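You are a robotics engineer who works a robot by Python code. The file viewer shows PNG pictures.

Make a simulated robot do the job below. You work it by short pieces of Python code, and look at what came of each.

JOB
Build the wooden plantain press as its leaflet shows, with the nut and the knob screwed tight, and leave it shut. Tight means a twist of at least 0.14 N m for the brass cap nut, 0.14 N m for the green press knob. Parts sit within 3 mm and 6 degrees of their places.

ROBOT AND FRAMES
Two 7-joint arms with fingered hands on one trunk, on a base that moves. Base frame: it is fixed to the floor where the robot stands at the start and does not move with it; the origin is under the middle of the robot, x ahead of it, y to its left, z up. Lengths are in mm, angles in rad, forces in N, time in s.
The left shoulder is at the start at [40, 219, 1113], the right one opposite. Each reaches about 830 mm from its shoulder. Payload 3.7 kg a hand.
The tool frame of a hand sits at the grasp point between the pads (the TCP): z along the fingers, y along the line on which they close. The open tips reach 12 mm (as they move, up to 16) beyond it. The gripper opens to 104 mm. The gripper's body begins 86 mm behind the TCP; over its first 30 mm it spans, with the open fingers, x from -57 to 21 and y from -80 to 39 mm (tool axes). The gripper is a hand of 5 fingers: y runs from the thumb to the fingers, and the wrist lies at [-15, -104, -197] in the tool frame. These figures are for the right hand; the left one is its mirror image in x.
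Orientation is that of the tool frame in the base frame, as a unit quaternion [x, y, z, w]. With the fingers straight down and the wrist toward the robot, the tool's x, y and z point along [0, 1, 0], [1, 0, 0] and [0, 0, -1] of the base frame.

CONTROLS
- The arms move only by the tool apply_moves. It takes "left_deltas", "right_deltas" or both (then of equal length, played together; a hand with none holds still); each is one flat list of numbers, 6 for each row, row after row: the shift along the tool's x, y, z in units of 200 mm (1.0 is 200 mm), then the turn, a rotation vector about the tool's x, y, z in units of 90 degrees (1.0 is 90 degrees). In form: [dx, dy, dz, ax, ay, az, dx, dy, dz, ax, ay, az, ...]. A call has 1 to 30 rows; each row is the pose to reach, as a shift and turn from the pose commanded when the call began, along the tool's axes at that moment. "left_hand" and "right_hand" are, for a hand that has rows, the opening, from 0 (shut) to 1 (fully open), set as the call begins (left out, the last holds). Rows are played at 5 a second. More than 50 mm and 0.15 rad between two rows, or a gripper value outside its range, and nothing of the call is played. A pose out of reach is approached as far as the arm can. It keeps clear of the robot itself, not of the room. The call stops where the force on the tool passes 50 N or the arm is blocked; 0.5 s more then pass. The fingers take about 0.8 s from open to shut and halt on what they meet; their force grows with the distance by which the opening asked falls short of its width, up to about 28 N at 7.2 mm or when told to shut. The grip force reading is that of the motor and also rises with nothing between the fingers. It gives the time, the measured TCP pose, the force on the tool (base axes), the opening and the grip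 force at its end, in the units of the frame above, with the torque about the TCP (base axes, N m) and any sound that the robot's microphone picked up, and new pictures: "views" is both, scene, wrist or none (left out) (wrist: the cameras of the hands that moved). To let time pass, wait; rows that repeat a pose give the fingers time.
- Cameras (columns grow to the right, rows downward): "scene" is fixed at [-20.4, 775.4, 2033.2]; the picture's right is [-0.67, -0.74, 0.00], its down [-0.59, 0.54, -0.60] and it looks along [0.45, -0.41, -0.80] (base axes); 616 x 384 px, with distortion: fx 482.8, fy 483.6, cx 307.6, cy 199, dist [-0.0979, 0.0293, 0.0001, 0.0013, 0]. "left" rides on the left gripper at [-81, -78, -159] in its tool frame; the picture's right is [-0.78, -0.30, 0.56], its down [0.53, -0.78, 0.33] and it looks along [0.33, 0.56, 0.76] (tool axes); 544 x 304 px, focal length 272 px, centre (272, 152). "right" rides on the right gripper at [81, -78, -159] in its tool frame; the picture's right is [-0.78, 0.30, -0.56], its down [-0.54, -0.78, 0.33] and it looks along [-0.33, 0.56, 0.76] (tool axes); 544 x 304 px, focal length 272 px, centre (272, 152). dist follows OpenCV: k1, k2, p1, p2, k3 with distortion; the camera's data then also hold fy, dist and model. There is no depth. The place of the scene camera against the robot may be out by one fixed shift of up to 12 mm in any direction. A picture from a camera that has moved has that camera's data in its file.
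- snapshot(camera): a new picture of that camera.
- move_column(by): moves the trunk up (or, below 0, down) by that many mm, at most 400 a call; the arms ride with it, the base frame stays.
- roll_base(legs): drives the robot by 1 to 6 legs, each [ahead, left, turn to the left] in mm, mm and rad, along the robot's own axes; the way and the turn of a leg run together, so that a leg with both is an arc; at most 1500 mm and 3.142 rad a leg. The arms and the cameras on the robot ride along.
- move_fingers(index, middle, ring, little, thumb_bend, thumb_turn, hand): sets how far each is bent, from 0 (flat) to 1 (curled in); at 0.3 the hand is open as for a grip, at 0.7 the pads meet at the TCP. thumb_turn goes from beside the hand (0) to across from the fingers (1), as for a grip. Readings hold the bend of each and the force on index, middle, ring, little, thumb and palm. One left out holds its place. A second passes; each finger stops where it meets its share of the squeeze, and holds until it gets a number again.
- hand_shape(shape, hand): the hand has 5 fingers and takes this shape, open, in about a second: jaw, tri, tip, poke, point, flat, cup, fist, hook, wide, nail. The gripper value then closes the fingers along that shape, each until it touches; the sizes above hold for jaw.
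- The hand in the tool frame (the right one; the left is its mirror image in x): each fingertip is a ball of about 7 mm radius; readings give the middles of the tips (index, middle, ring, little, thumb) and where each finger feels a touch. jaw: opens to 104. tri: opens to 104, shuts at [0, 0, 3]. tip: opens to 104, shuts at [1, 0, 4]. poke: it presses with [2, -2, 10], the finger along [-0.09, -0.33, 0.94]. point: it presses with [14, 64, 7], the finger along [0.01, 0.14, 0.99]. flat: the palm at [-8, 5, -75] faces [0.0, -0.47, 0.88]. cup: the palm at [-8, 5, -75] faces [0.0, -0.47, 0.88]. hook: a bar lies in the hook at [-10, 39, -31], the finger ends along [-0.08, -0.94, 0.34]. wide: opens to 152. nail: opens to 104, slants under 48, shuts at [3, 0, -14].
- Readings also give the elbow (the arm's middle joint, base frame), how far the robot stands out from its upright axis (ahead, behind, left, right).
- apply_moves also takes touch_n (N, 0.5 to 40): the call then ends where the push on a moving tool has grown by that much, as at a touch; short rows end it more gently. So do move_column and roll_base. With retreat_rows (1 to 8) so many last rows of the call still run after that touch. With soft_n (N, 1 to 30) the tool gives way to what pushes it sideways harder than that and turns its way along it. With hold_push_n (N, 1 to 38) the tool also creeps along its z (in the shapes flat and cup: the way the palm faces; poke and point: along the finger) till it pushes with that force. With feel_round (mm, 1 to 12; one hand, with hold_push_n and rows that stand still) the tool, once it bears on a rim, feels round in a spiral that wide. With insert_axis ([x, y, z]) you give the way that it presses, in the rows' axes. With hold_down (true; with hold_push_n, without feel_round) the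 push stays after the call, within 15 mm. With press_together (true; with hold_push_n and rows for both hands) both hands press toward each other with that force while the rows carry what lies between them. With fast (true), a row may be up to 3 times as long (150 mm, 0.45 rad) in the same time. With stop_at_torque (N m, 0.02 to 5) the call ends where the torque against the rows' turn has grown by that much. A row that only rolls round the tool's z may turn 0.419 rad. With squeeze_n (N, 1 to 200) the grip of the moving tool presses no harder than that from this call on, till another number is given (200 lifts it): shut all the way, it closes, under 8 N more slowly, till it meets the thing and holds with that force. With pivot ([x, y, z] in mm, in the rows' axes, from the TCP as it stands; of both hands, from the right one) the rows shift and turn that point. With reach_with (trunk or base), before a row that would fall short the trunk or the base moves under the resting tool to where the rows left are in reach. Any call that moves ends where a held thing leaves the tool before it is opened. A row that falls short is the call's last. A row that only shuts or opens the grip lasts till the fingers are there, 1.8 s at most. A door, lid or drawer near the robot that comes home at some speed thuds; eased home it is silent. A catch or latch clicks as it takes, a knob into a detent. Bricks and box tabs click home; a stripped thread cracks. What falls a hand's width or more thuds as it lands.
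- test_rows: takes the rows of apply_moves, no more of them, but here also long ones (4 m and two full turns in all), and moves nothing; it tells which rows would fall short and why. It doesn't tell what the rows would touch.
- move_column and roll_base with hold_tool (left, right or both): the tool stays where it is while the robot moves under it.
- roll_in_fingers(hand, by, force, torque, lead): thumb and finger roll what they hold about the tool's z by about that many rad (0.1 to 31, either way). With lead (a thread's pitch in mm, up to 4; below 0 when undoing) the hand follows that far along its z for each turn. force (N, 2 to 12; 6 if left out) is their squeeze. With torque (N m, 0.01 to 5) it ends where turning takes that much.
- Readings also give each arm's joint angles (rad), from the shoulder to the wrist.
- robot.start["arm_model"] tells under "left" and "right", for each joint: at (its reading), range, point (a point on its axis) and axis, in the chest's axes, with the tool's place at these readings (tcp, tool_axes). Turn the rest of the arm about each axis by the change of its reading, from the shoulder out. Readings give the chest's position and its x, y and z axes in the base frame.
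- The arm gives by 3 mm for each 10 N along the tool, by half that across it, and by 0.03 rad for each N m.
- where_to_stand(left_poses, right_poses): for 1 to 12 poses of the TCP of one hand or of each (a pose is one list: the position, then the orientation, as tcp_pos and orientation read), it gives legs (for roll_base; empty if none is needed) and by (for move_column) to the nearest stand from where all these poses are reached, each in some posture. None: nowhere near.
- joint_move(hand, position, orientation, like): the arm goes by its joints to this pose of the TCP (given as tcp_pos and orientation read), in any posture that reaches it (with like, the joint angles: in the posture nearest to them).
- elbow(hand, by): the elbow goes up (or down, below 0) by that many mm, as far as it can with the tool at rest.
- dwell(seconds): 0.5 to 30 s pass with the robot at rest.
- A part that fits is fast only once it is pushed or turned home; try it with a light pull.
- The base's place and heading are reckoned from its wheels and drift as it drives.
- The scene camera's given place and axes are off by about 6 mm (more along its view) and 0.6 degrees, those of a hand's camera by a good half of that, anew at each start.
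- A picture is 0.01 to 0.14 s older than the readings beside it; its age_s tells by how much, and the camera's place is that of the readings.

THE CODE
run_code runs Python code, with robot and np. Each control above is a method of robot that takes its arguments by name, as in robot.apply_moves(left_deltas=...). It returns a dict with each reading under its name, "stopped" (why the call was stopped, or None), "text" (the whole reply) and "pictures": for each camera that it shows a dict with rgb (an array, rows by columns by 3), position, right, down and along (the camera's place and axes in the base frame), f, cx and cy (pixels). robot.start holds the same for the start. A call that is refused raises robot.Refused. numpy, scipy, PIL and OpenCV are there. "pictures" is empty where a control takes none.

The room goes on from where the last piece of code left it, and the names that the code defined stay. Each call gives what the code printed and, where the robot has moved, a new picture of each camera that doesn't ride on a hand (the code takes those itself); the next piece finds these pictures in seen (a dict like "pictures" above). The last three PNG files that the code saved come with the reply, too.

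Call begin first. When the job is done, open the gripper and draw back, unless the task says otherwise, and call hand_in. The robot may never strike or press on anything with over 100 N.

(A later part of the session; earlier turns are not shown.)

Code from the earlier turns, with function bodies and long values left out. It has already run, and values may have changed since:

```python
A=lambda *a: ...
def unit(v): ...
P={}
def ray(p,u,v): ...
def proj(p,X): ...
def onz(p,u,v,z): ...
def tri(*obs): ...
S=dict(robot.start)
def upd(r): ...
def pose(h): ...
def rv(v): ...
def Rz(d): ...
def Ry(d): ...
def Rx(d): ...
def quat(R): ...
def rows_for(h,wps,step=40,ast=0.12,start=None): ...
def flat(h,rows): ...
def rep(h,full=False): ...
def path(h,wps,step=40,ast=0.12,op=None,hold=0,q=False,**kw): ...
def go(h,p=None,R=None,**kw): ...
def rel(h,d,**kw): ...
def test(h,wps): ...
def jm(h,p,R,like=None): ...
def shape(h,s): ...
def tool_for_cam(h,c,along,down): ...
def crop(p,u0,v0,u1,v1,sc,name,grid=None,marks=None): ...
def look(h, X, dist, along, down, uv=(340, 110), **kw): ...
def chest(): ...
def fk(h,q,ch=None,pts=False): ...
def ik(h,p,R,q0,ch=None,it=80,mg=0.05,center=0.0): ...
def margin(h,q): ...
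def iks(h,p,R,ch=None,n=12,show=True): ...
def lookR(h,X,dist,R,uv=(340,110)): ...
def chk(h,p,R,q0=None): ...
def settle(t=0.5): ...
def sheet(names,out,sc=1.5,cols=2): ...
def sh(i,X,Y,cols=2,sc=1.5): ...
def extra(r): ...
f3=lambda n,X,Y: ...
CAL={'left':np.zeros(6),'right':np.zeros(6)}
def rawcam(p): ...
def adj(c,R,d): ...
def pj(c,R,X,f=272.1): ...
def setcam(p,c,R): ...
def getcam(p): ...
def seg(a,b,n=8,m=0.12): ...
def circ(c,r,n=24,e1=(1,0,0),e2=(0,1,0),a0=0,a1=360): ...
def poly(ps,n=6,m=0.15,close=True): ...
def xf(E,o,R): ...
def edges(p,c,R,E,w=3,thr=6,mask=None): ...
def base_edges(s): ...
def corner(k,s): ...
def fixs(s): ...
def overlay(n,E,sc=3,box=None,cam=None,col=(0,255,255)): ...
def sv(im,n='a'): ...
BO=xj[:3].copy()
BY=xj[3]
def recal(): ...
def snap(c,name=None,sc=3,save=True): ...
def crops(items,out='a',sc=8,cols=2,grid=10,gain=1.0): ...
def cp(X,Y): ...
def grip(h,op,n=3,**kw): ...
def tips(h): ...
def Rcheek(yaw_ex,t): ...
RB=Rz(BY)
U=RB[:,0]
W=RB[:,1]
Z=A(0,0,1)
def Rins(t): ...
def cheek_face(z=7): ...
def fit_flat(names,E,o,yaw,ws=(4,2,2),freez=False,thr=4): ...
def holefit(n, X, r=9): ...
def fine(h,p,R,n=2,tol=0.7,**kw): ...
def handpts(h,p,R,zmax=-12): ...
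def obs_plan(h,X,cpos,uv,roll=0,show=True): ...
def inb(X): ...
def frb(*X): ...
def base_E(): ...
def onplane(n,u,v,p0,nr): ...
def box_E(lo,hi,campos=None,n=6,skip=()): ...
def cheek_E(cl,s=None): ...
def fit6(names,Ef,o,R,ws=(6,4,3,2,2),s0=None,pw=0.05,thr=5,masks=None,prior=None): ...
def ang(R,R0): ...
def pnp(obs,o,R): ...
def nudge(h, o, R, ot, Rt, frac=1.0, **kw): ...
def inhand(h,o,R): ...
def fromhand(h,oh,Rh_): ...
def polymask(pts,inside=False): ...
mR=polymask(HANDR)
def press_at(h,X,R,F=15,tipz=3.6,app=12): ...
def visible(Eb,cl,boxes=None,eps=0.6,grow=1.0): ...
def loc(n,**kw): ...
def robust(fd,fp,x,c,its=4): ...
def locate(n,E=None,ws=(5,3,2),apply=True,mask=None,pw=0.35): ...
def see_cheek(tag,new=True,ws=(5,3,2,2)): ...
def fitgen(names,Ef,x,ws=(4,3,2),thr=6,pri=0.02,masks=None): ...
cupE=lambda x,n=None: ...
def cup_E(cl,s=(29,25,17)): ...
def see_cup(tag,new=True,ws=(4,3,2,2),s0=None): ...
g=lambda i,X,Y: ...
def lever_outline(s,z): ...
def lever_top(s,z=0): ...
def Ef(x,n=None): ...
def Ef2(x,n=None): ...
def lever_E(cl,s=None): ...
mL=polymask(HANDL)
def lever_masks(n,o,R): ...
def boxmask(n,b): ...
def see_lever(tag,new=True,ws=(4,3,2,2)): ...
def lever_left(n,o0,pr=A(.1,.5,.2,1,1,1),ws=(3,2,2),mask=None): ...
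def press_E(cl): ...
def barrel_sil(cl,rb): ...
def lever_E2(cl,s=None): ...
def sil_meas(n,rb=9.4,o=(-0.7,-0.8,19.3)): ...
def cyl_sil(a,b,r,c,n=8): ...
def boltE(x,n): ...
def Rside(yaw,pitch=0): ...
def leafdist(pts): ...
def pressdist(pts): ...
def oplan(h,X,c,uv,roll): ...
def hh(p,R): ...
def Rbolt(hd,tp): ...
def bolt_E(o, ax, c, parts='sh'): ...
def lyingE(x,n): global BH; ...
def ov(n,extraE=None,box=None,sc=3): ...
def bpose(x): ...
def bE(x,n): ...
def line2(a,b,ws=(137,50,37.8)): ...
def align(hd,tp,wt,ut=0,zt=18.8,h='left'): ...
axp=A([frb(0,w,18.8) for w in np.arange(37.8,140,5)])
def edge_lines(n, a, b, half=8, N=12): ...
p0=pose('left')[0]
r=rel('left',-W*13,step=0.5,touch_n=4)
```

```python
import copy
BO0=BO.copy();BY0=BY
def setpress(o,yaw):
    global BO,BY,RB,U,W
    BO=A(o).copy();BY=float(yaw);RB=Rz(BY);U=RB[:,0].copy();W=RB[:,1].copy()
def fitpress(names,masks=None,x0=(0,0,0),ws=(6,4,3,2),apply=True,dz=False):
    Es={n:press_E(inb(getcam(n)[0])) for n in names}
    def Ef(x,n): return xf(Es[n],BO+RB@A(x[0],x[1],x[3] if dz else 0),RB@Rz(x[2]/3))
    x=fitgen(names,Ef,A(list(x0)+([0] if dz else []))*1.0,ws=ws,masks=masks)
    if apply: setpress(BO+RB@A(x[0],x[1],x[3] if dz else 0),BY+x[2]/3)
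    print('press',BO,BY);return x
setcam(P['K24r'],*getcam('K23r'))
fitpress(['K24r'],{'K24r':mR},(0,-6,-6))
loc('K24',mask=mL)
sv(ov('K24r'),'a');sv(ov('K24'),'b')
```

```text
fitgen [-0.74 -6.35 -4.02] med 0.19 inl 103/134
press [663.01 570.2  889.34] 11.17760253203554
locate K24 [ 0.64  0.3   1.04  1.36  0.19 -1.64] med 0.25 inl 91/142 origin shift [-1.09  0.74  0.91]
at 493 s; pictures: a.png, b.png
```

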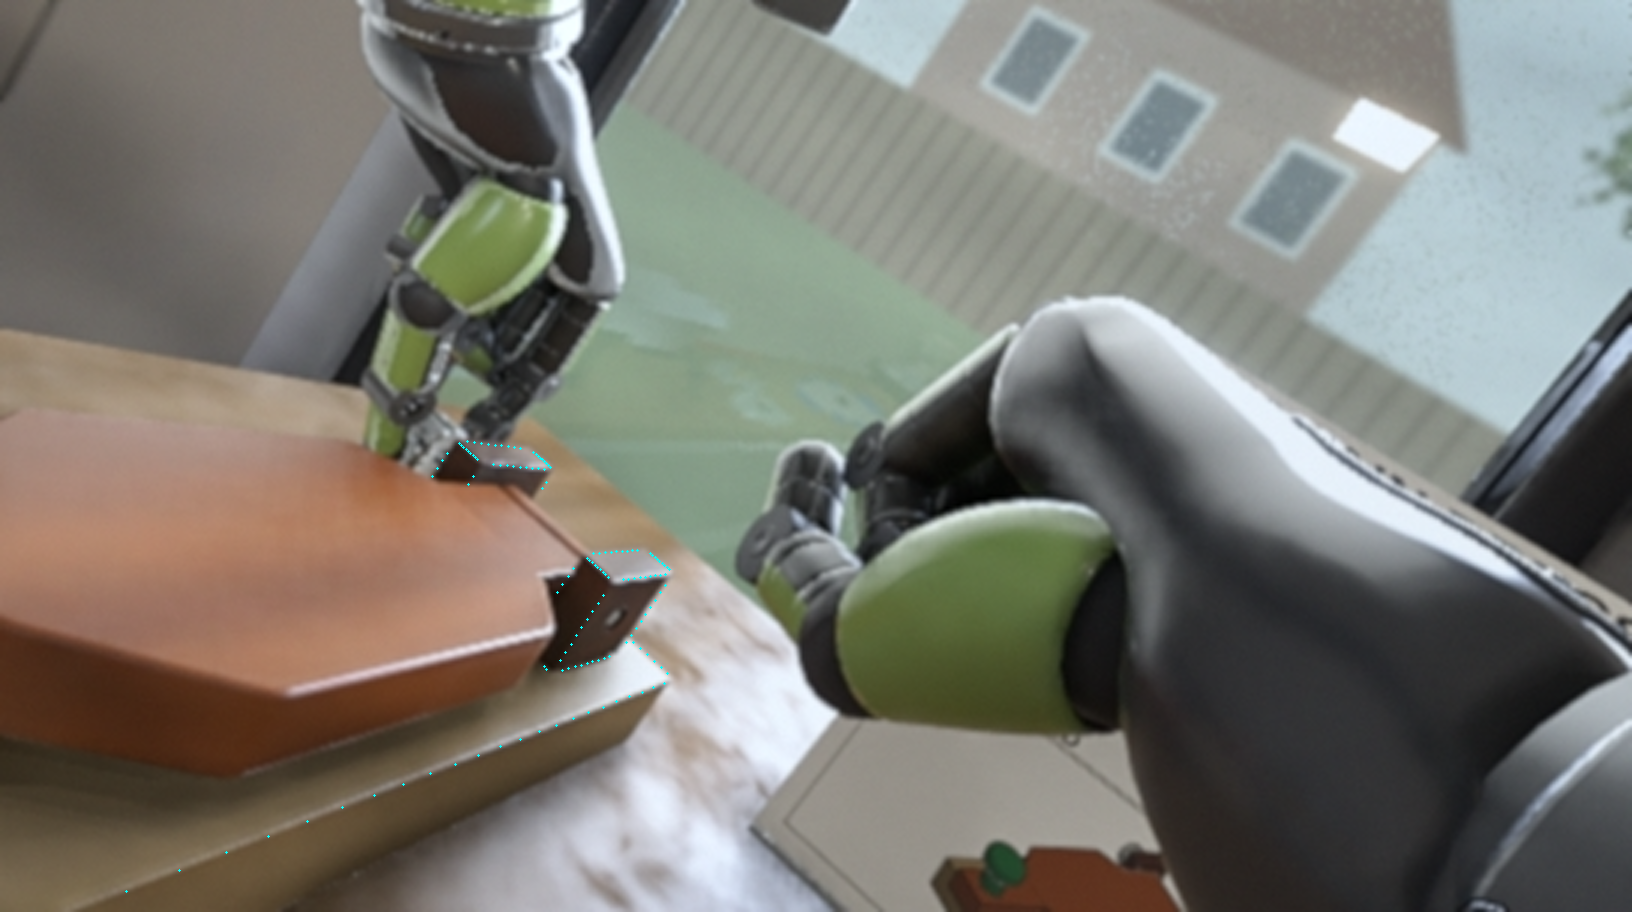

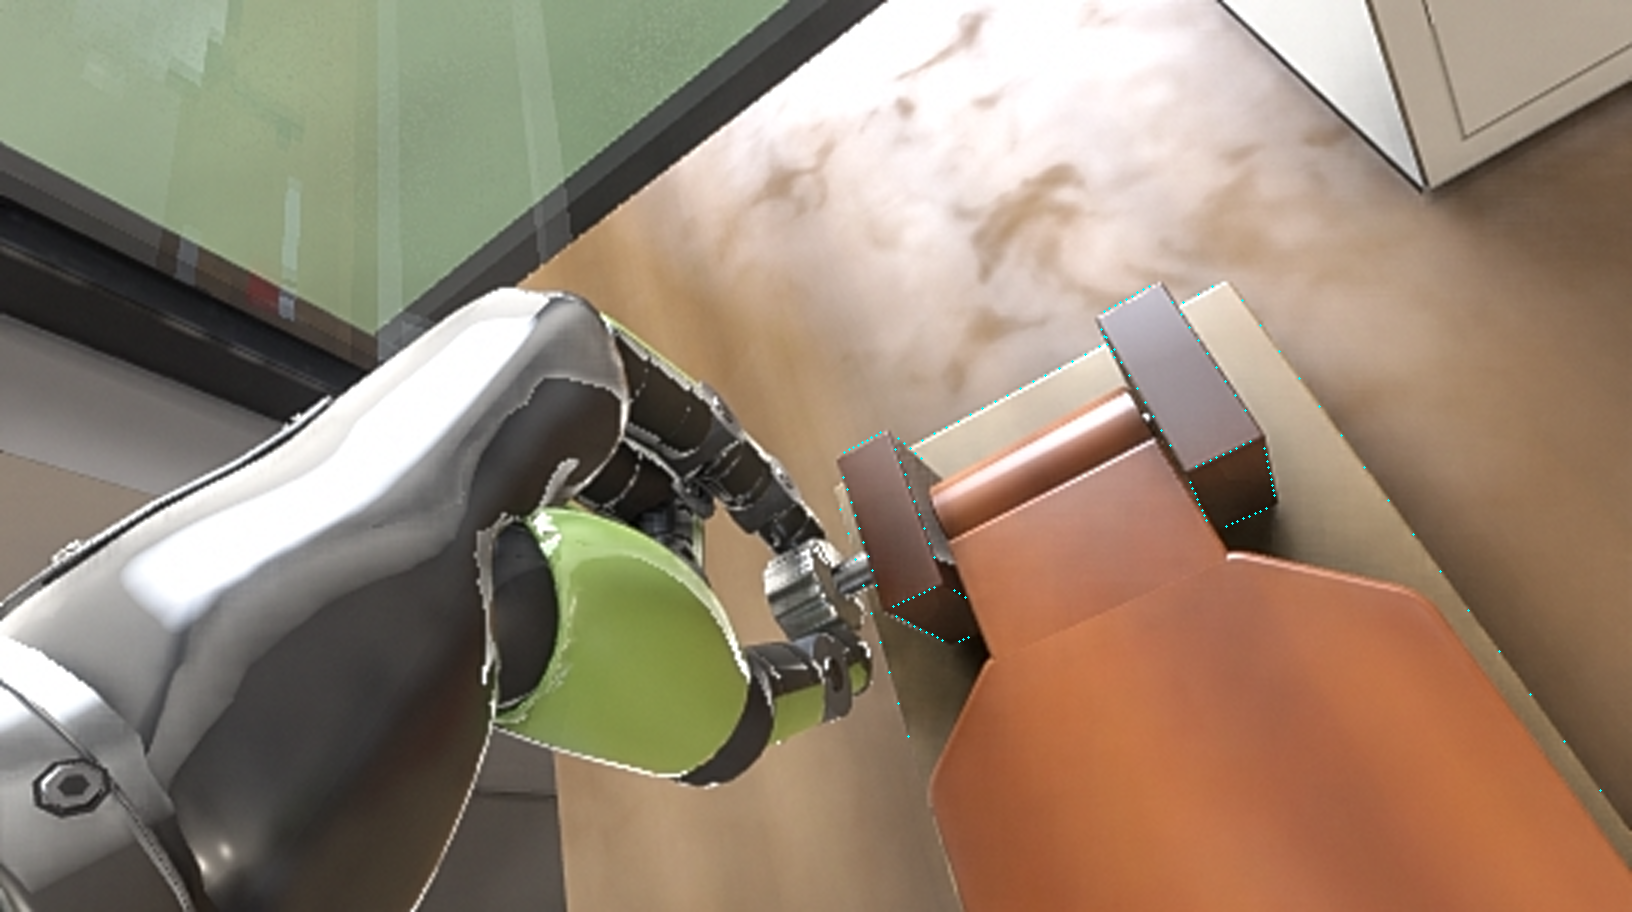

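```python
RB0=Rz(BY0)
def leafdist(pts):
    b=(A(pts)-BO0)@RB0;d=(43+0.6*(b[:,2]+29)-b[:,0])/1.166;dw=np.maximum(b[:,1]+108,0)
    return np.hypot(np.maximum(d,0),dw).min()
def Rt(t,h='right',roll=0):
    t=np.radians(t)
    R=np.stack([W*np.cos(t)+Z*np.sin(t),U,W*np.sin(t)-Z*np.cos(t)],1) if h=='right' else np.stack([W*np.cos(t)-Z*np.sin(t),U,-W*np.sin(t)-Z*np.cos(t)],1)
    return rv(W*np.radians(roll))@R
for t in (45,60,70):
  for roll in (-30,0,30):
    R=Rt(t,roll=roll);p=frb(0,-48,22);print(t,roll);chk('right',p,R);hp=handpts('right',p,R);print('     leaf %.0f press %.0f'%(leafdist(hp),pressdist(hp[np.r_[1:27:3,2:27:3,27,28]])))
```

```text
45 -30
  chk [672. 523. 911.] e 0.000 q [ 0.53  0.12 -0.95  1.59 -0.26 -0.56  1.43] m 0.53 elb [433.  81. 924.] wr [549. 346. 971.]
     leaf 34 press 36
45 0
  chk [672. 523. 911.] e 0.000 q [ 0.82  0.16 -1.05  1.53  0.44 -0.9   1.44] m 0.56 elb [502.  84. 984.] wr [ 599.  356. 1040.]
     leaf 27 press 57
45 30
  chk [672. 523. 911.] e 0.000 q [ 1.1   0.12 -1.17  1.2   1.15 -1.04  1.39] m 0.52 elb [ 546.  109. 1053.] wr [ 676.  371. 1075.]
     leaf 31 press 43
60 -30
  chk [672. 523. 911.] e 0.000 q [ 0.5   0.15 -0.9   1.47 -0.15 -0.19  1.47] m 0.55 elb [427.  70. 920.] wr [576. 322. 933.]
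     leaf 27 press 21
60 0
  chk [672. 523. 911.] e 0.000 q [ 0.69  0.2  -0.97  1.51  0.5  -0.61  1.42] m 0.60 elb [476.  67. 957.] wr [604. 328. 997.]
     leaf 24 press 42
60 30
  chk [672. 523. 911.] e 0.000 q [ 0.94  0.19 -1.08  1.33  1.07 -0.85  1.5 ] m 0.59 elb [ 525.   80. 1013.] wr [ 660.  339. 1038.]
     leaf 31 press 26
70 -30
  chk [672. 523. 911.] e 0.000 q [ 0.51  0.15 -0.89  1.34 -0.14  0.07  1.56] m 0.55 elb [430.  71. 922.] wr [594. 313. 905.]
     leaf 25 press 10
70 0
  chk [672. 523. 911.] e 0.000 q [ 0.65  0.22 -0.98  1.46  0.58 -0.39  1.42] m 0.62 elb [467.  58. 949.] wr [607. 316. 965.]
     leaf 25 press 29
70 30
  chk [672. 523. 911.] e 0.000 q [ 0.82  0.21 -1.02  1.38  1.01 -0.72  1.56] m 0.61 elb [505.  68. 986.] wr [ 647.  324. 1010.]
     leaf 31 press 15
at 493 s; pictures: none, as the robot has not moved
```

```python
shape('right','tip');grip('right',0.14)
R=Rt(55);ok=test('right',[(frb(-20,-85,65),R),(frb(0,-72,40),R)])
path('right',[(frb(-20,-85,65),R),(frb(0,-72,40),R)],step=20,ast=0.1,hold=2);rep('right',True)
snap('right','L1r');snap('left','L1',save=False)
```

```text
every row is in reach
right fingertips at the last pose, as now bent (base frame): [[691.0, 505.0, 928.0], [682.0, 456.0, 950.0], [682.0, 440.0, 941.0], [683.0, 428.0, 936.0], [662.0, 499.0, 929.0]]
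right t=500 p=[678.1 498.1 930.2] F=[-0.9 -0.4  0.7] M=[-0.01  0.    0.03] op=14.5 ff=0.0 [0.0, 0.0, 0.1, 0.1, 0.0, 0.0] stop=None
right t=500 p=[678.1 498.1 930.2] F=[-0.9 -0.4  0.7] M=[-0.01  0.    0.03] op=14.5 ff=0.0 [0.0, 0.0, 0.1, 0.1, 0.0, 0.0] stop=None
  R cols [[-0.111, 0.562, 0.819], [0.981, 0.194, -0.001], [-0.159, 0.804, -0.573]] 
  q [1.073, 0.391, -1.428, 1.625, 0.438, -0.581, 1.95] elb [542.6, 22.9, 1050.1] 
  tips [[0.9, 14.2, 4.2], [-8.7, -4.3, -47.4], [-25.2, -7.7, -55.3], [-36.4, -8.0, -61.7], [-0.4, -14.8, 3.4]]
at 500 s; pictures: scene, L1r.png
```

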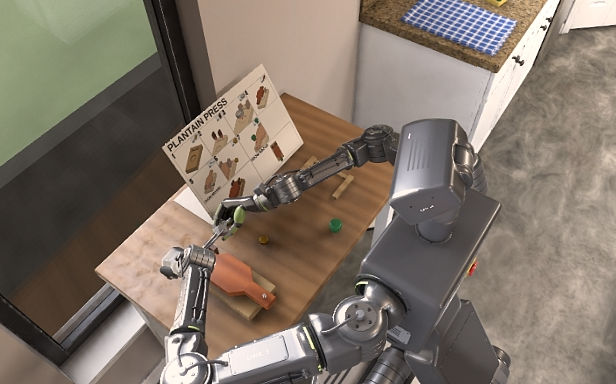

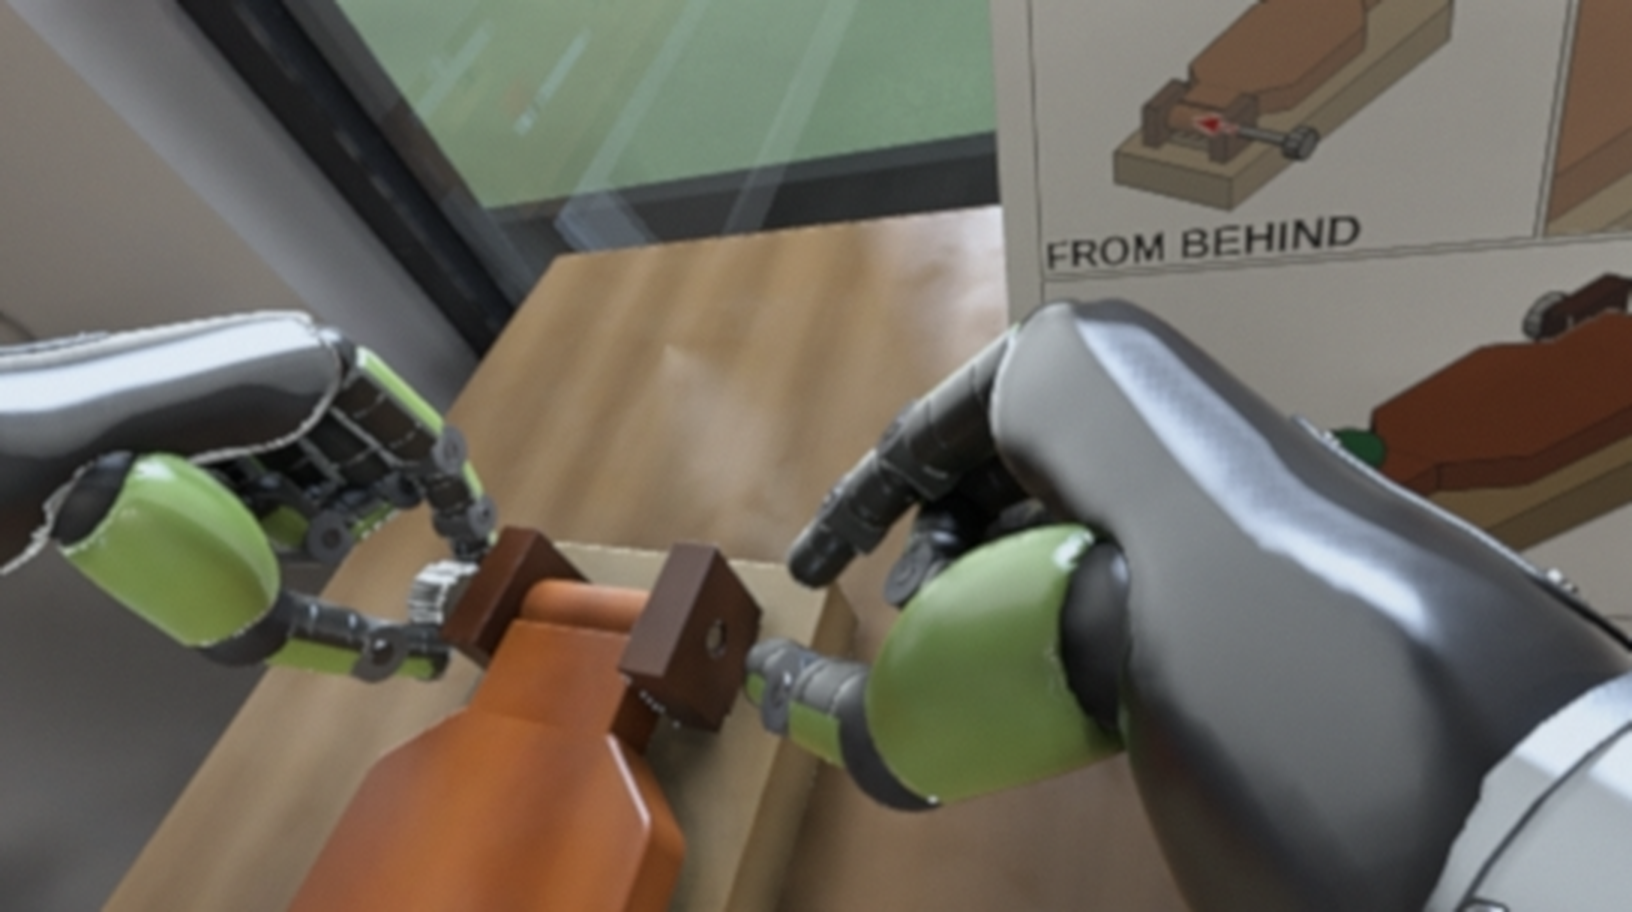

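```python
dR_=loc('L1r',mask=mR);loc('L1',mask=mL)
print(inb(pose('right')[0]))
p=frb(*(A(0,-54,29)+dR_))
go('right',p,Rt(55),step=5,hold=2)
snap('right','L2r',save=False);snap('left','L2',save=False)
dR_=loc('L2r',mask=mR);loc('L2',mask=mL)
print(inb(tips('right'))-dR_)
crops([('L2r',240,200,100,55,tips('right')[[0,4]]-RB@dR_),('L2',400,140,100,55,tips('right')[[0,4]]-RB@dR_)],sc=7,cols=1,gain=1.3)
```

```text
locate L1r [-0.04 -3.15  0.04 -1.4   1.37  0.5 ] med 0.53 inl 62/135 origin shift [-1.92  0.84 -0.96]
locate L1 [ 0.21  0.29  1.18  1.21  0.1  -1.9 ] med 0.24 inl 97/143 origin shift [-1.25  0.29  0.81]
[  0.83 -73.65  40.86]
right t=501 p=[671.2 519.1 919. ] F=[ 0.1 -0.3  0.8] M=[-0.02  0.02  0.01] op=14.5 ff=0.0 [0.0, 0.1, 0.0, 0.1, 0.0, 0.1] stop=None
locate L2r [-0.91 -1.97 -0.42  0.02  1.7   0.09] med 0.50 inl 56/113 origin shift [-1.57  0.39 -1.26]
locate L2 [ 0.66  0.17  1.33  0.84 -0.57 -1.94] med 0.29 inl 87/138 origin shift [-1.3   0.18  1.07]
[[  13.9   -48.14   29.24]
 [  -4.59  -95.93   50.96]
 [  -7.99 -111.86   41.97]
 [  -8.29 -123.53   36.47]
 [ -15.11  -49.55   28.65]]
at 501 s; pictures: scene, a.png
```

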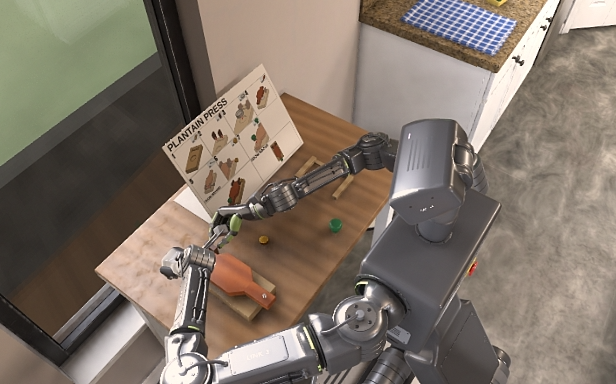

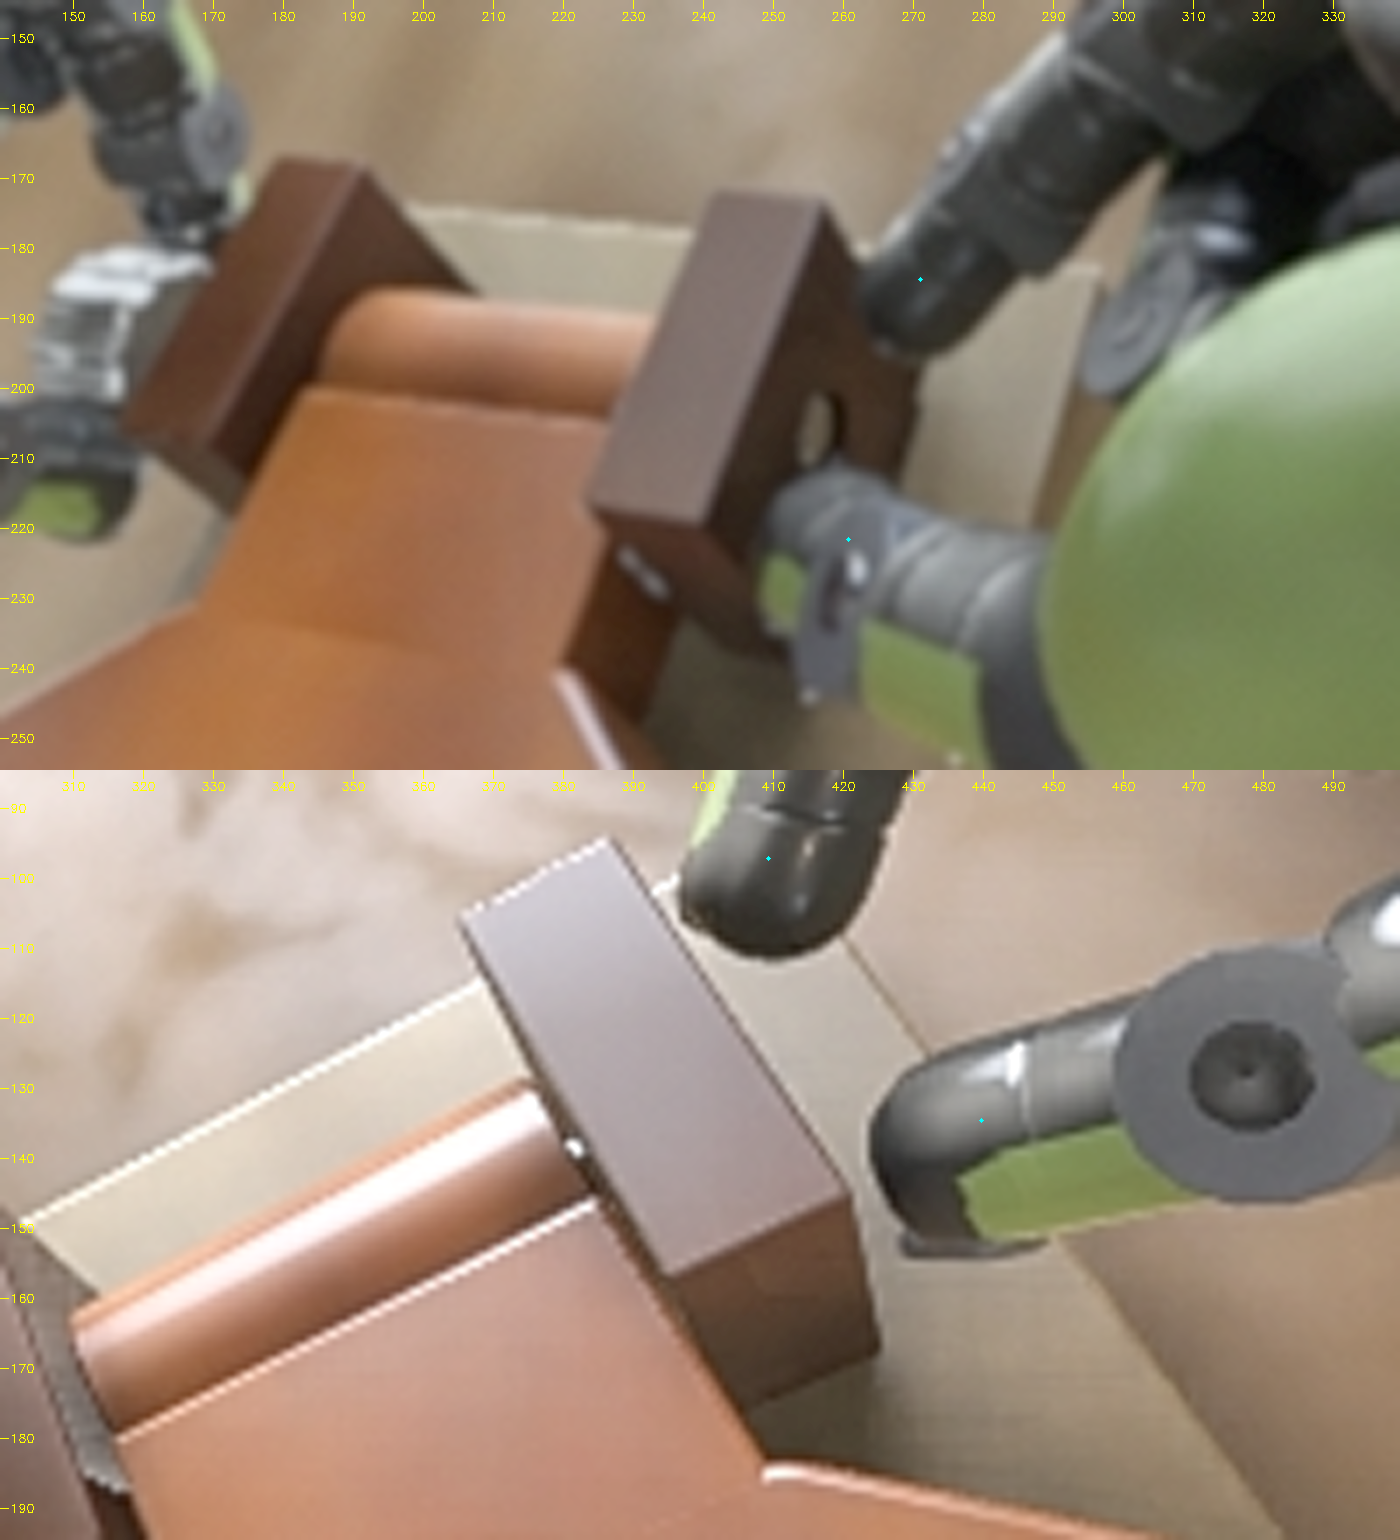

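```python
def Fb(h): return (RB.T@A(S[h+'_contact_force'])).round(1)
def Mb(h): return (RB.T@A(S[h+'_moment'])).round(3)
rel('right',U*0.7-Z*1.5,hold=1)
r=rel('right',W*4,step=0.4,touch_n=1.8)
print(Fb('left'),Fb('right'))
p1=pose('left')[0]
r=rel('left',-W*6,step=0.4,touch_n=6)
print(Fb('left'),Fb('right'),inb(pose('left')[0])-inb(p1))
snap('right','L3r',save=False);snap('left','L3',save=False)
crops([('L3r',220,200,100,55),('L3',350,160,100,55)],sc=7,cols=1,gain=1.3)
```

```text
right t=502 p=[671.6 519.5 916.4] F=[0.3 0.  0.8] M=[0.03 0.01 0.02] op=14.5 ff=0.0 [0.1, 0.1, 0.2, 0.1, 0.1, 0.0] stop=None
   >> stopped in row 9 (right hand): the force on the tool changed by as much as was asked; the commanded pose now lies on the row's line, as far along as the tool got
right t=504 p=[672.9 520.2 915.3] F=[ 0.2 -1.6 -0.2] M=[-0.02  0.02  0.  ] op=16.0 ff=0.1 [0.0, 0.0, 0.0, 0.1, 0.5, 0.0] stop=stopped in row 9 (right hand): the force on the tool changed by as much as was asked; the commanded pose now lies on the row's line, as far along as the tool got
[ 1.8  0.5 -0.7] [-0.1 -1.6 -0.2]
   >> stopped in row 14 (left hand): the force on the tool changed by as much as was asked; the commanded pose now lies on the row's line, as far along as the tool got
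left t=507 p=[647.4 625.2 911.5] F=[ 2.2  1.2 -1.1] M=[ 0.    0.   -0.04] op=17.2 ff=11.9 [12.6, 0.1, 0.0, 0.0, 10.1, 0.0] stop=stopped in row 14 (left hand): the force on the tool changed by as much as was asked; the commanded pose now lies on the row's line, as far along as the tool got
[ 2.4  0.8 -1.1] [-0.9  1.2 -0.5] [ 0.56 -2.86 -0.3 ]
at 507 s; pictures: scene, a.png
```

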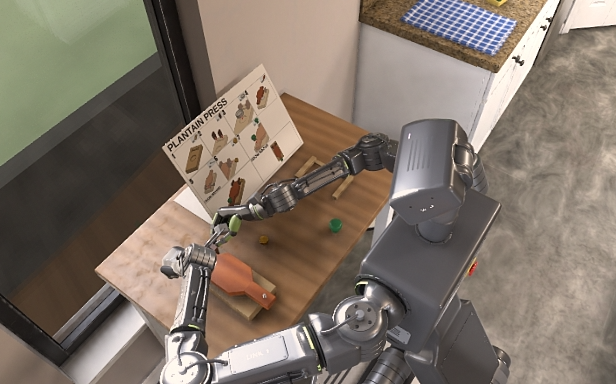

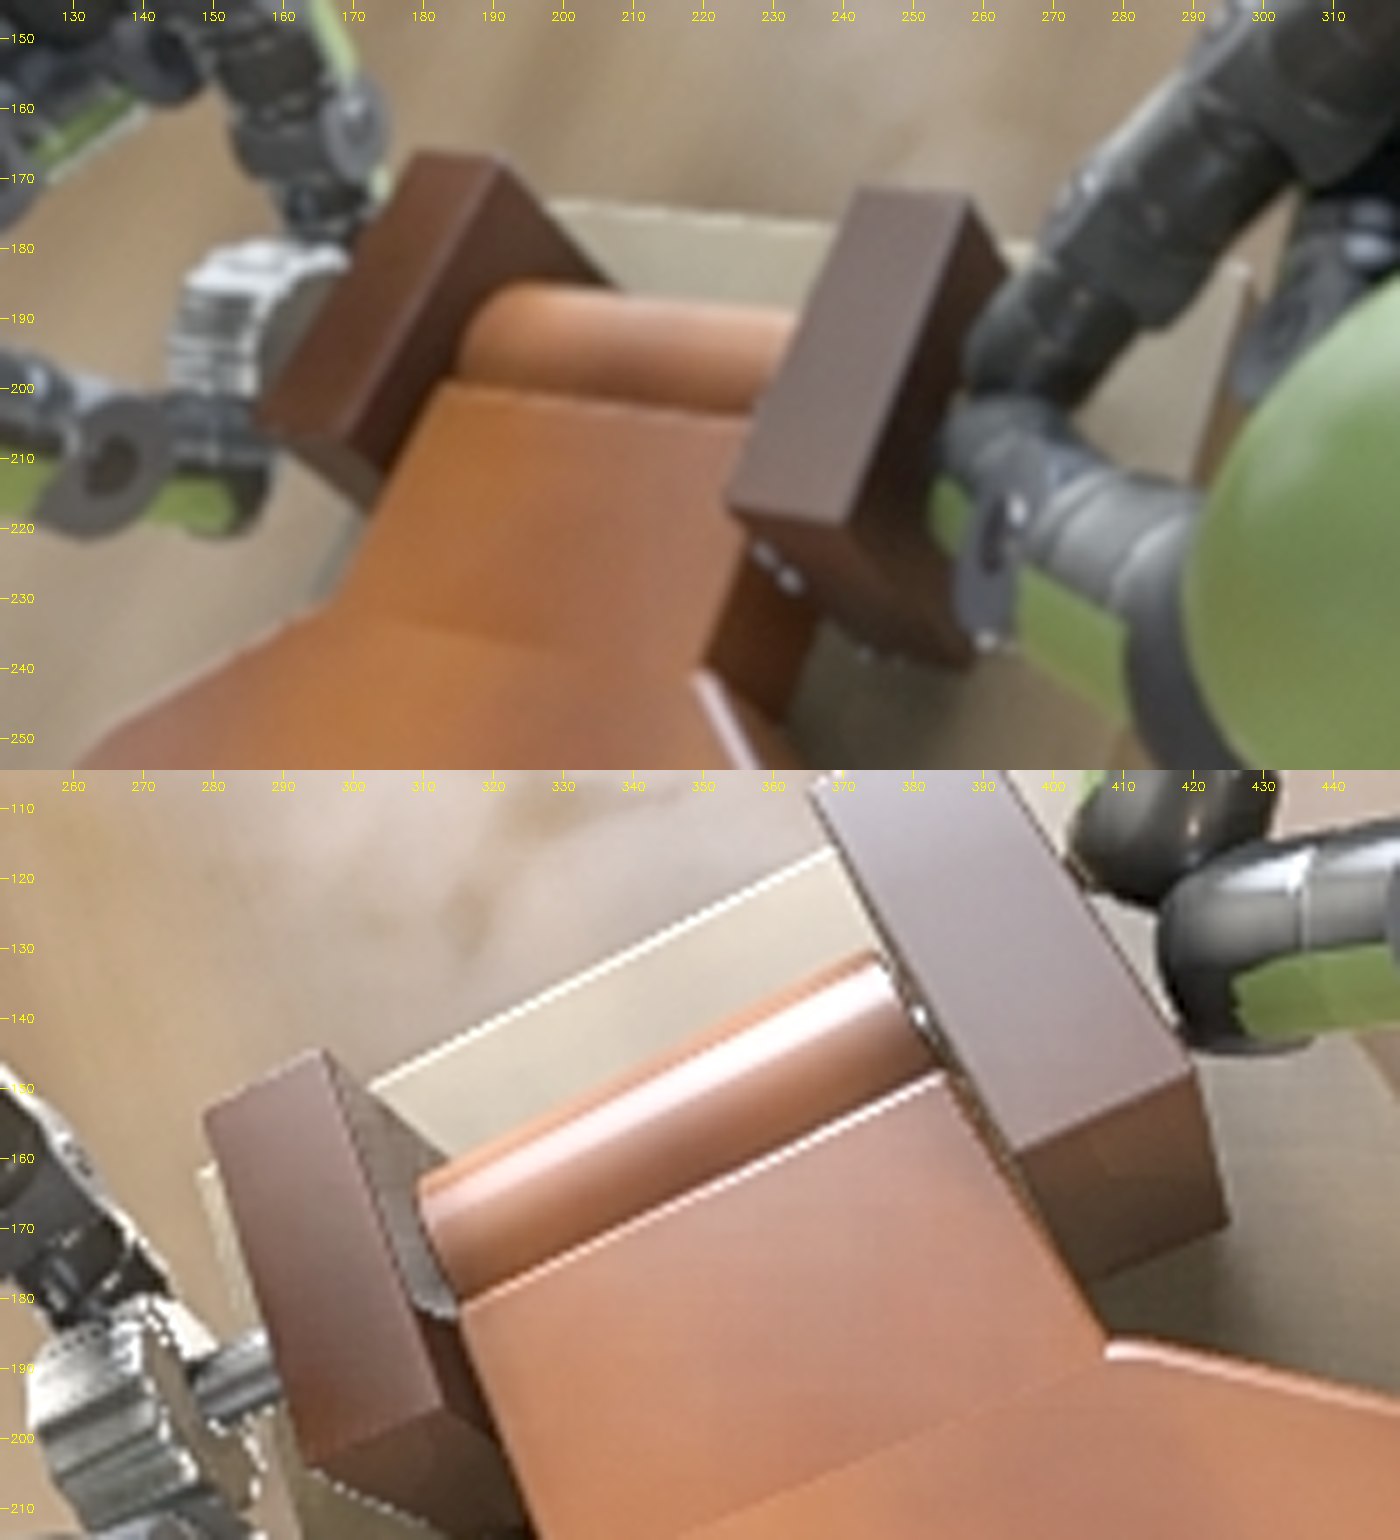

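```python
rep('right',True)
rel('right',-W*5,hold=1)
grip('right',0,4,squeeze_n=200);rep('right',True)
snap('right','L4r',save=False);snap('left','L4',save=False)
def campose(n,d):
    # camera pose from readings, corrected by a known offset d (press axes)
    c,R=adj(*rawcam(P[n]),CAL[P[n]['hand']]);setcam(P[n],c-RB@A(d),R)
campose('L4r',(-1.6,0.4,-1.2));campose('L4',(-1.3,0.2,1.0))
fitpress(['L4r','L4'],{'L4r':mR,'L4':mL},(0,-3,-1))
dR_=loc('L4r',mask=mR);dL_=loc('L4',mask=mL)
print(inb(tips('right'))[[0,4]]-dR_, Fb('left'))
crops([('L4r',220,200,100,55,xf(press_E(inb(getcam('L4r')[0])),BO,RB)),('L4',350,160,100,55,tips('right')[[0,4]]-RB@dR_)],sc=7,cols=1,gain=1.3)
```

```text
right t=507 p=[672.8 519.8 915.7] F=[-1.1  1.  -0.5] M=[-0.01 -0.02  0.01] op=13.6 ff=8.3 [0.0, 0.1, 0.0, 0.0, 0.0, 0.0] stop=stopped in row 14 (left hand): the force on the tool changed by as much as was asked; the commanded pose now lies on the row's line, as far along as the tool got
  R cols [[-0.111, 0.562, 0.819], [0.981, 0.194, -0.001], [-0.159, 0.804, -0.573]] 
  q [1.033, 0.321, -1.415, 1.56, 0.391, -0.581, 1.95] elb [536.6, 44.6, 1036.5] 
  tips [[2.1, 4.3, 1.4], [-8.7, -3.8, -49.9], [-25.2, -7.2, -57.6], [-35.6, -7.2, -65.2], [1.3, -6.4, 1.1]]
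right t=508 p=[673.5 514.4 914.7] F=[ 0.  -0.5 -0.7] M=[-0.01 -0.02 -0.01] op=15.2 ff=0.0 [0.0, 0.0, 0.0, 0.0, 0.0, 0.0] stop=None
right t=510 p=[673.5 514.3 914.7] F=[0.3 0.1 0.2] M=[-0.01  0.01 -0.04] op=0.0 ff=27.8 [0.1, 0.1, 0.1, 0.1, 0.0, 0.1] stop=None
  R cols [[-0.111, 0.562, 0.819], [0.981, 0.194, -0.001], [-0.159, 0.804, -0.573]] 
  q [1.033, 0.335, -1.415, 1.566, 0.396, -0.574, 1.944] elb [538.8, 40.5, 1039.6] 
  tips [[2.4, 1.4, 3.8], [-8.3, -4.7, -52.2], [-23.8, -6.8, -59.9], [-36.2, -7.2, -66.7], [-2.5, -5.0, 3.3]]
fitgen [-0.55  0.45 -2.  ] med 0.50 inl 139/236
press [662.39 570.53 889.34] 10.510104697444556
locate L4r [-2.12 -2.58 -0.53 -0.5   2.04  1.06] med 0.51 inl 54/113 origin shift [-1.44 -0.6  -1.92]
locate L4 [-0.14  0.59  0.71  2.48  0.63 -0.22] med 0.26 inl 83/143 origin shift [-1.14  0.46  0.29]
[[  3.46 -52.21  27.07]
 [ -2.9  -55.51  23.35]] [2.3 1.7 0.6]
at 510 s; pictures: scene, a.png
```

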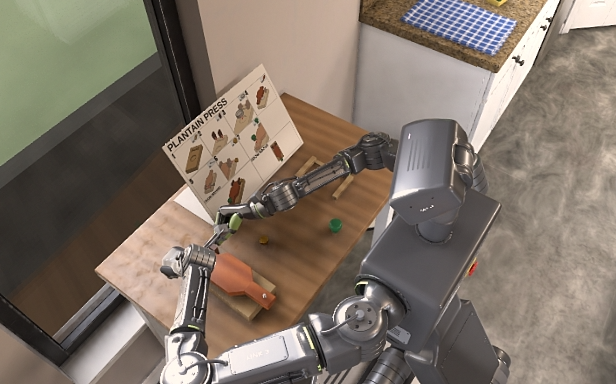

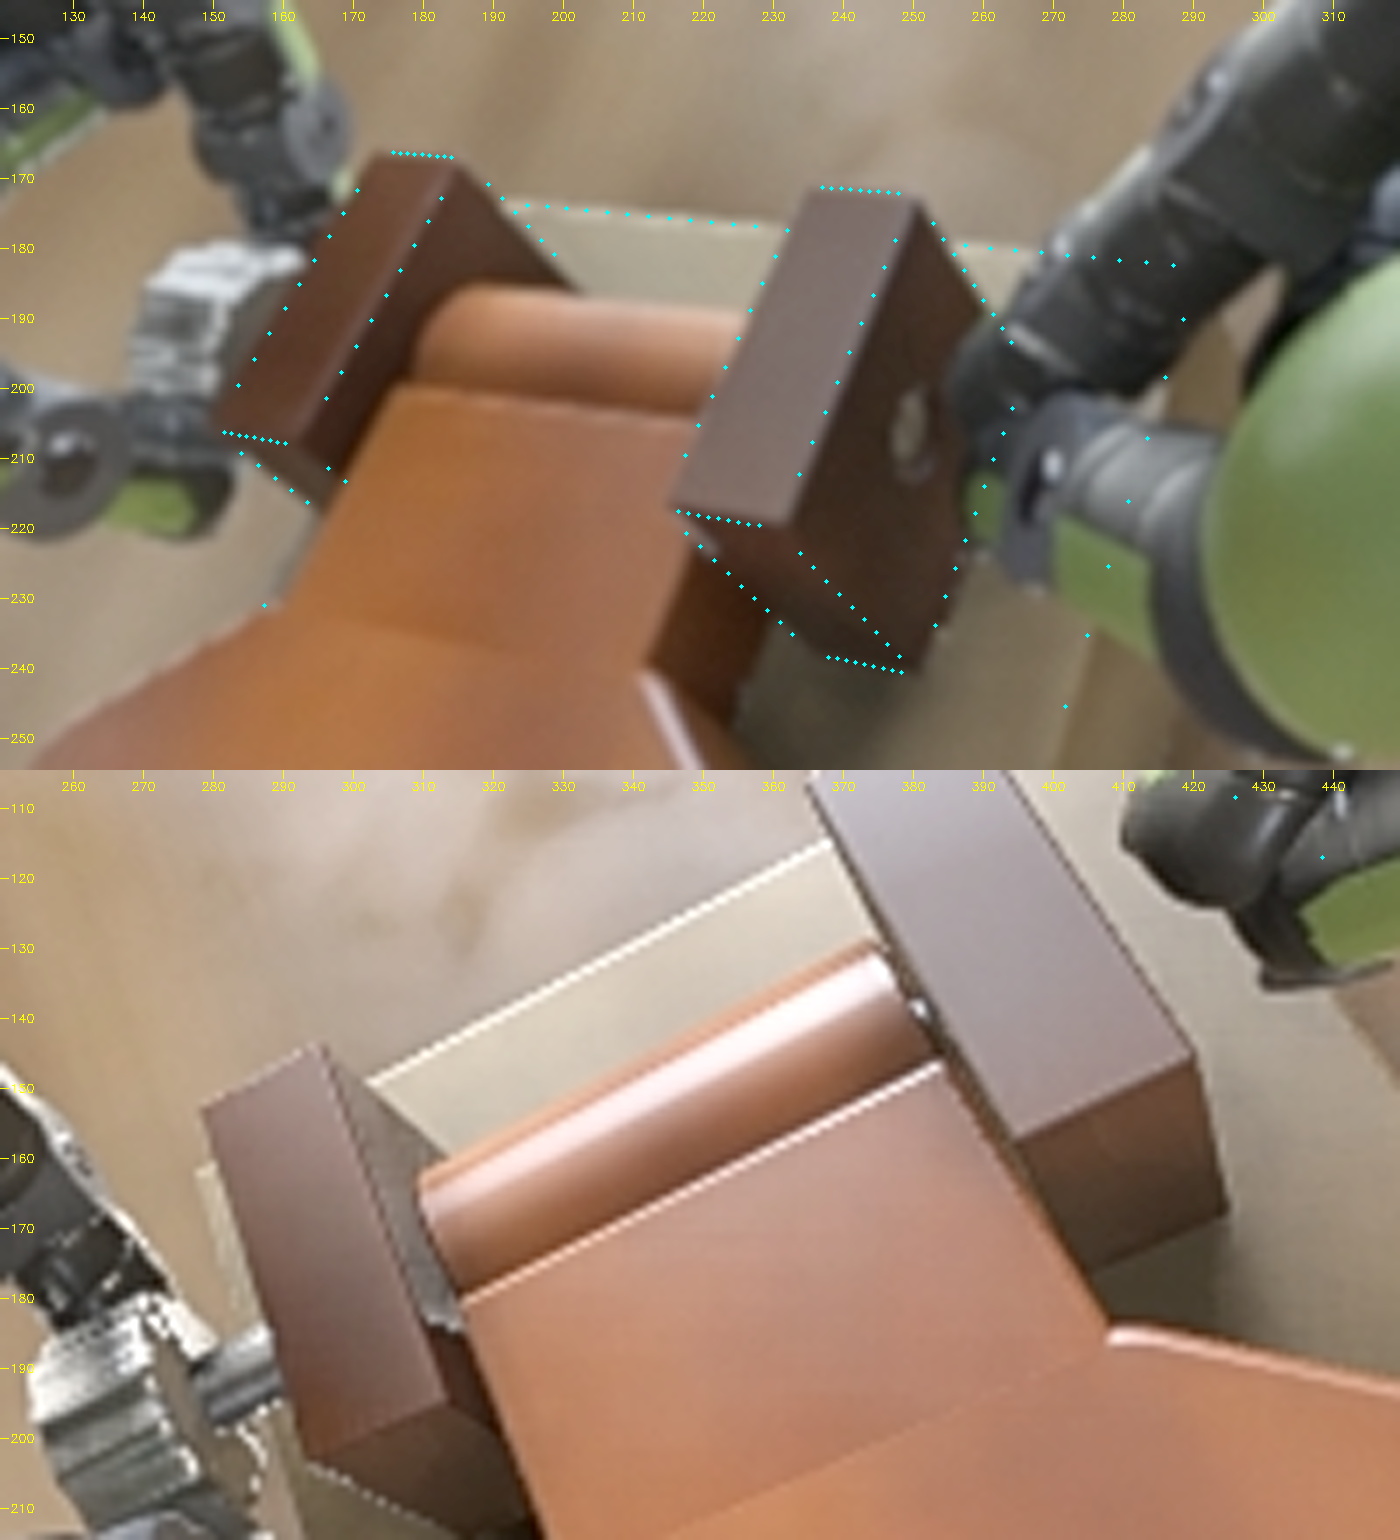

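```python
rel('right',Z*6+W*3,hold=1)
p,R=pose('left');C=frb(0,31,18.8);dR=Rz(-1.8)
go('left',C+dR@(p-C)+W*1.0,dR@R,step=0.5,ast=0.01,hold=3);print(Fb('left'),Mb('left'))
r=upd(robot.dwell(seconds=1.0));print(Fb('left'),Mb('left'),inb(pose('left')[0]))
snap('left','L5',save=False);dL_=loc('L5',mask=mL)
axp=A([frb(0,w,18.8) for w in np.arange(37.8,75,5)])
crops([('L5',290,185,45,30,axp),('L5',385,140,45,30)],sc=9,cols=2,gain=1.3)
```

```text
right t=511 p=[672.5 518.1 922. ] F=[ 0.5  0.5 -1.4] M=[0.01 0.02 0.03] op=0.0 ff=27.9 [0.0, 0.0, 0.0, 0.0, 0.1, 0.0] stop=None
left t=512 p=[646.6 626.4 911.9] F=[-0.3  0.1 -0.5] M=[ 0.01 -0.01 -0.03] op=17.3 ff=12.2 [11.2, 0.0, 0.1, 0.0, 11.3, 0.1] stop=None
[-0.3  0.2 -0.5] [ 0.01 -0.01 -0.03]
[ 0.9 -0.5 -0.6] [-0.    0.04 -0.07] [-5.19 57.99 22.56]
locate L5 [-0.79  2.14  1.53  2.08 -0.13 -0.62] med 0.28 inl 93/144 origin shift [-0.54 -1.55  1.08]
at 514 s; pictures: scene, a.png
```

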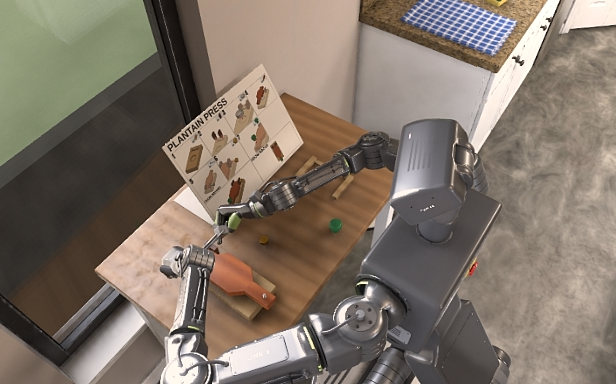

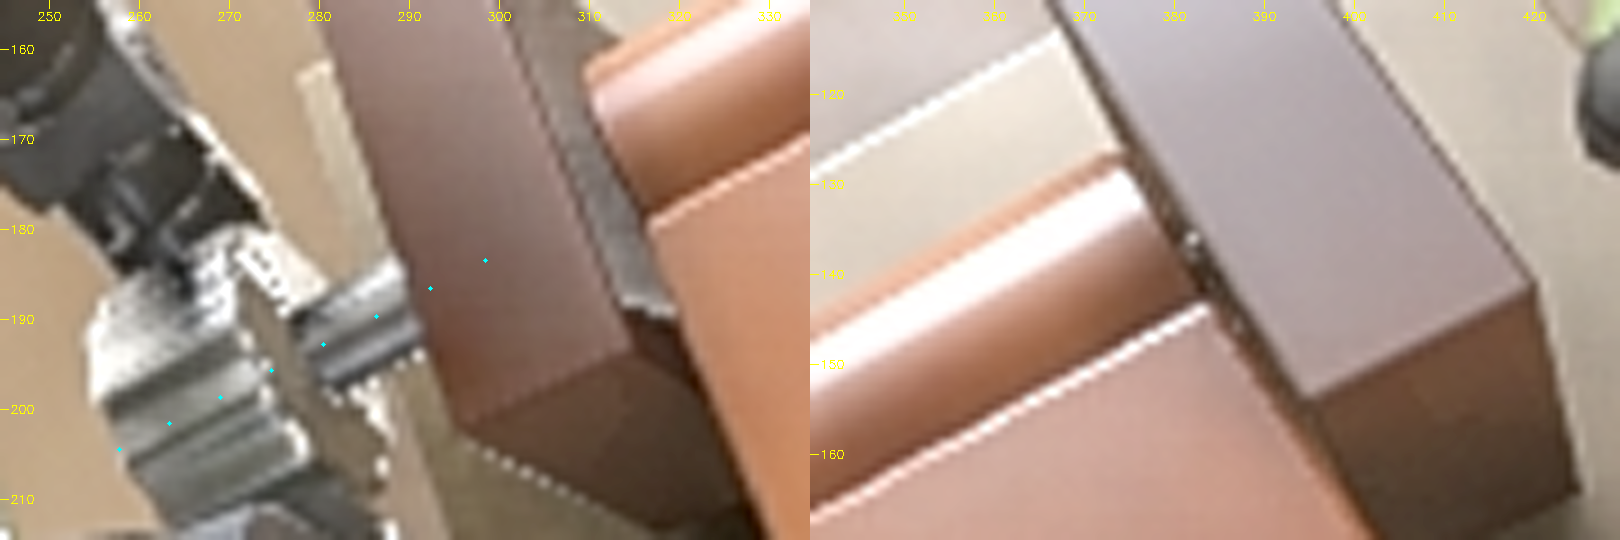

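```python
r=rel('right',W*5,step=0.4,touch_n=1.6);print(Fb('right'),inb(tips('right'))[[0,4]])
def cone(h,adv,amp,n=24,per=8,Cw=31,**kw):
    p,R=pose(h);C=frb(0,Cw,18.8);wps=[]
    for i in range(1,n+1):
        a=2*np.pi*i/per;k=min(1,i/3,(n-i)/2);dR=rv(np.radians(amp)*k*(U*np.cos(a)+Z*np.sin(a)))
        wps.append((C+dR@(p-C)-W*adv*i/n,dR@R))
    return path(h,wps,**kw)
p1=pose('left')[0]
r=cone('left',5,1.2,touch_n=6)
print(Fb('left'),Fb('right'),inb(pose('left')[0])-inb(p1))
snap('right','L6r',save=False);snap('left','L6',save=False)
crops([('L6r',220,200,100,55),('L6',350,160,100,55)],sc=7,cols=1,gain=1.3)
```

```text
right t=518 p=[672.3 522.  922.6] F=[-0.1  0.2  0. ] M=[-0.02  0.   -0.02] op=0.0 ff=28.4 [0.0, 0.0, 0.0, 0.0, 0.0, 0.1] stop=None
[-0.1  0.2  0. ] [[-13.69 -50.84  40.54]
 [  9.87 -56.17  30.41]]
left t=524 p=[647.2 624.  911.2] F=[ 3.2  4.8 -0.7] M=[0.01 0.   0.04] op=19.1 ff=12.4 [13.1, 0.0, 0.0, 0.0, 10.0, 0.1] stop=None
[ 4.   4.1 -0.7] [-2.8 -3.5  4.2] [-0.08 -2.63 -0.7 ]
at 524 s; pictures: scene, a.png
```

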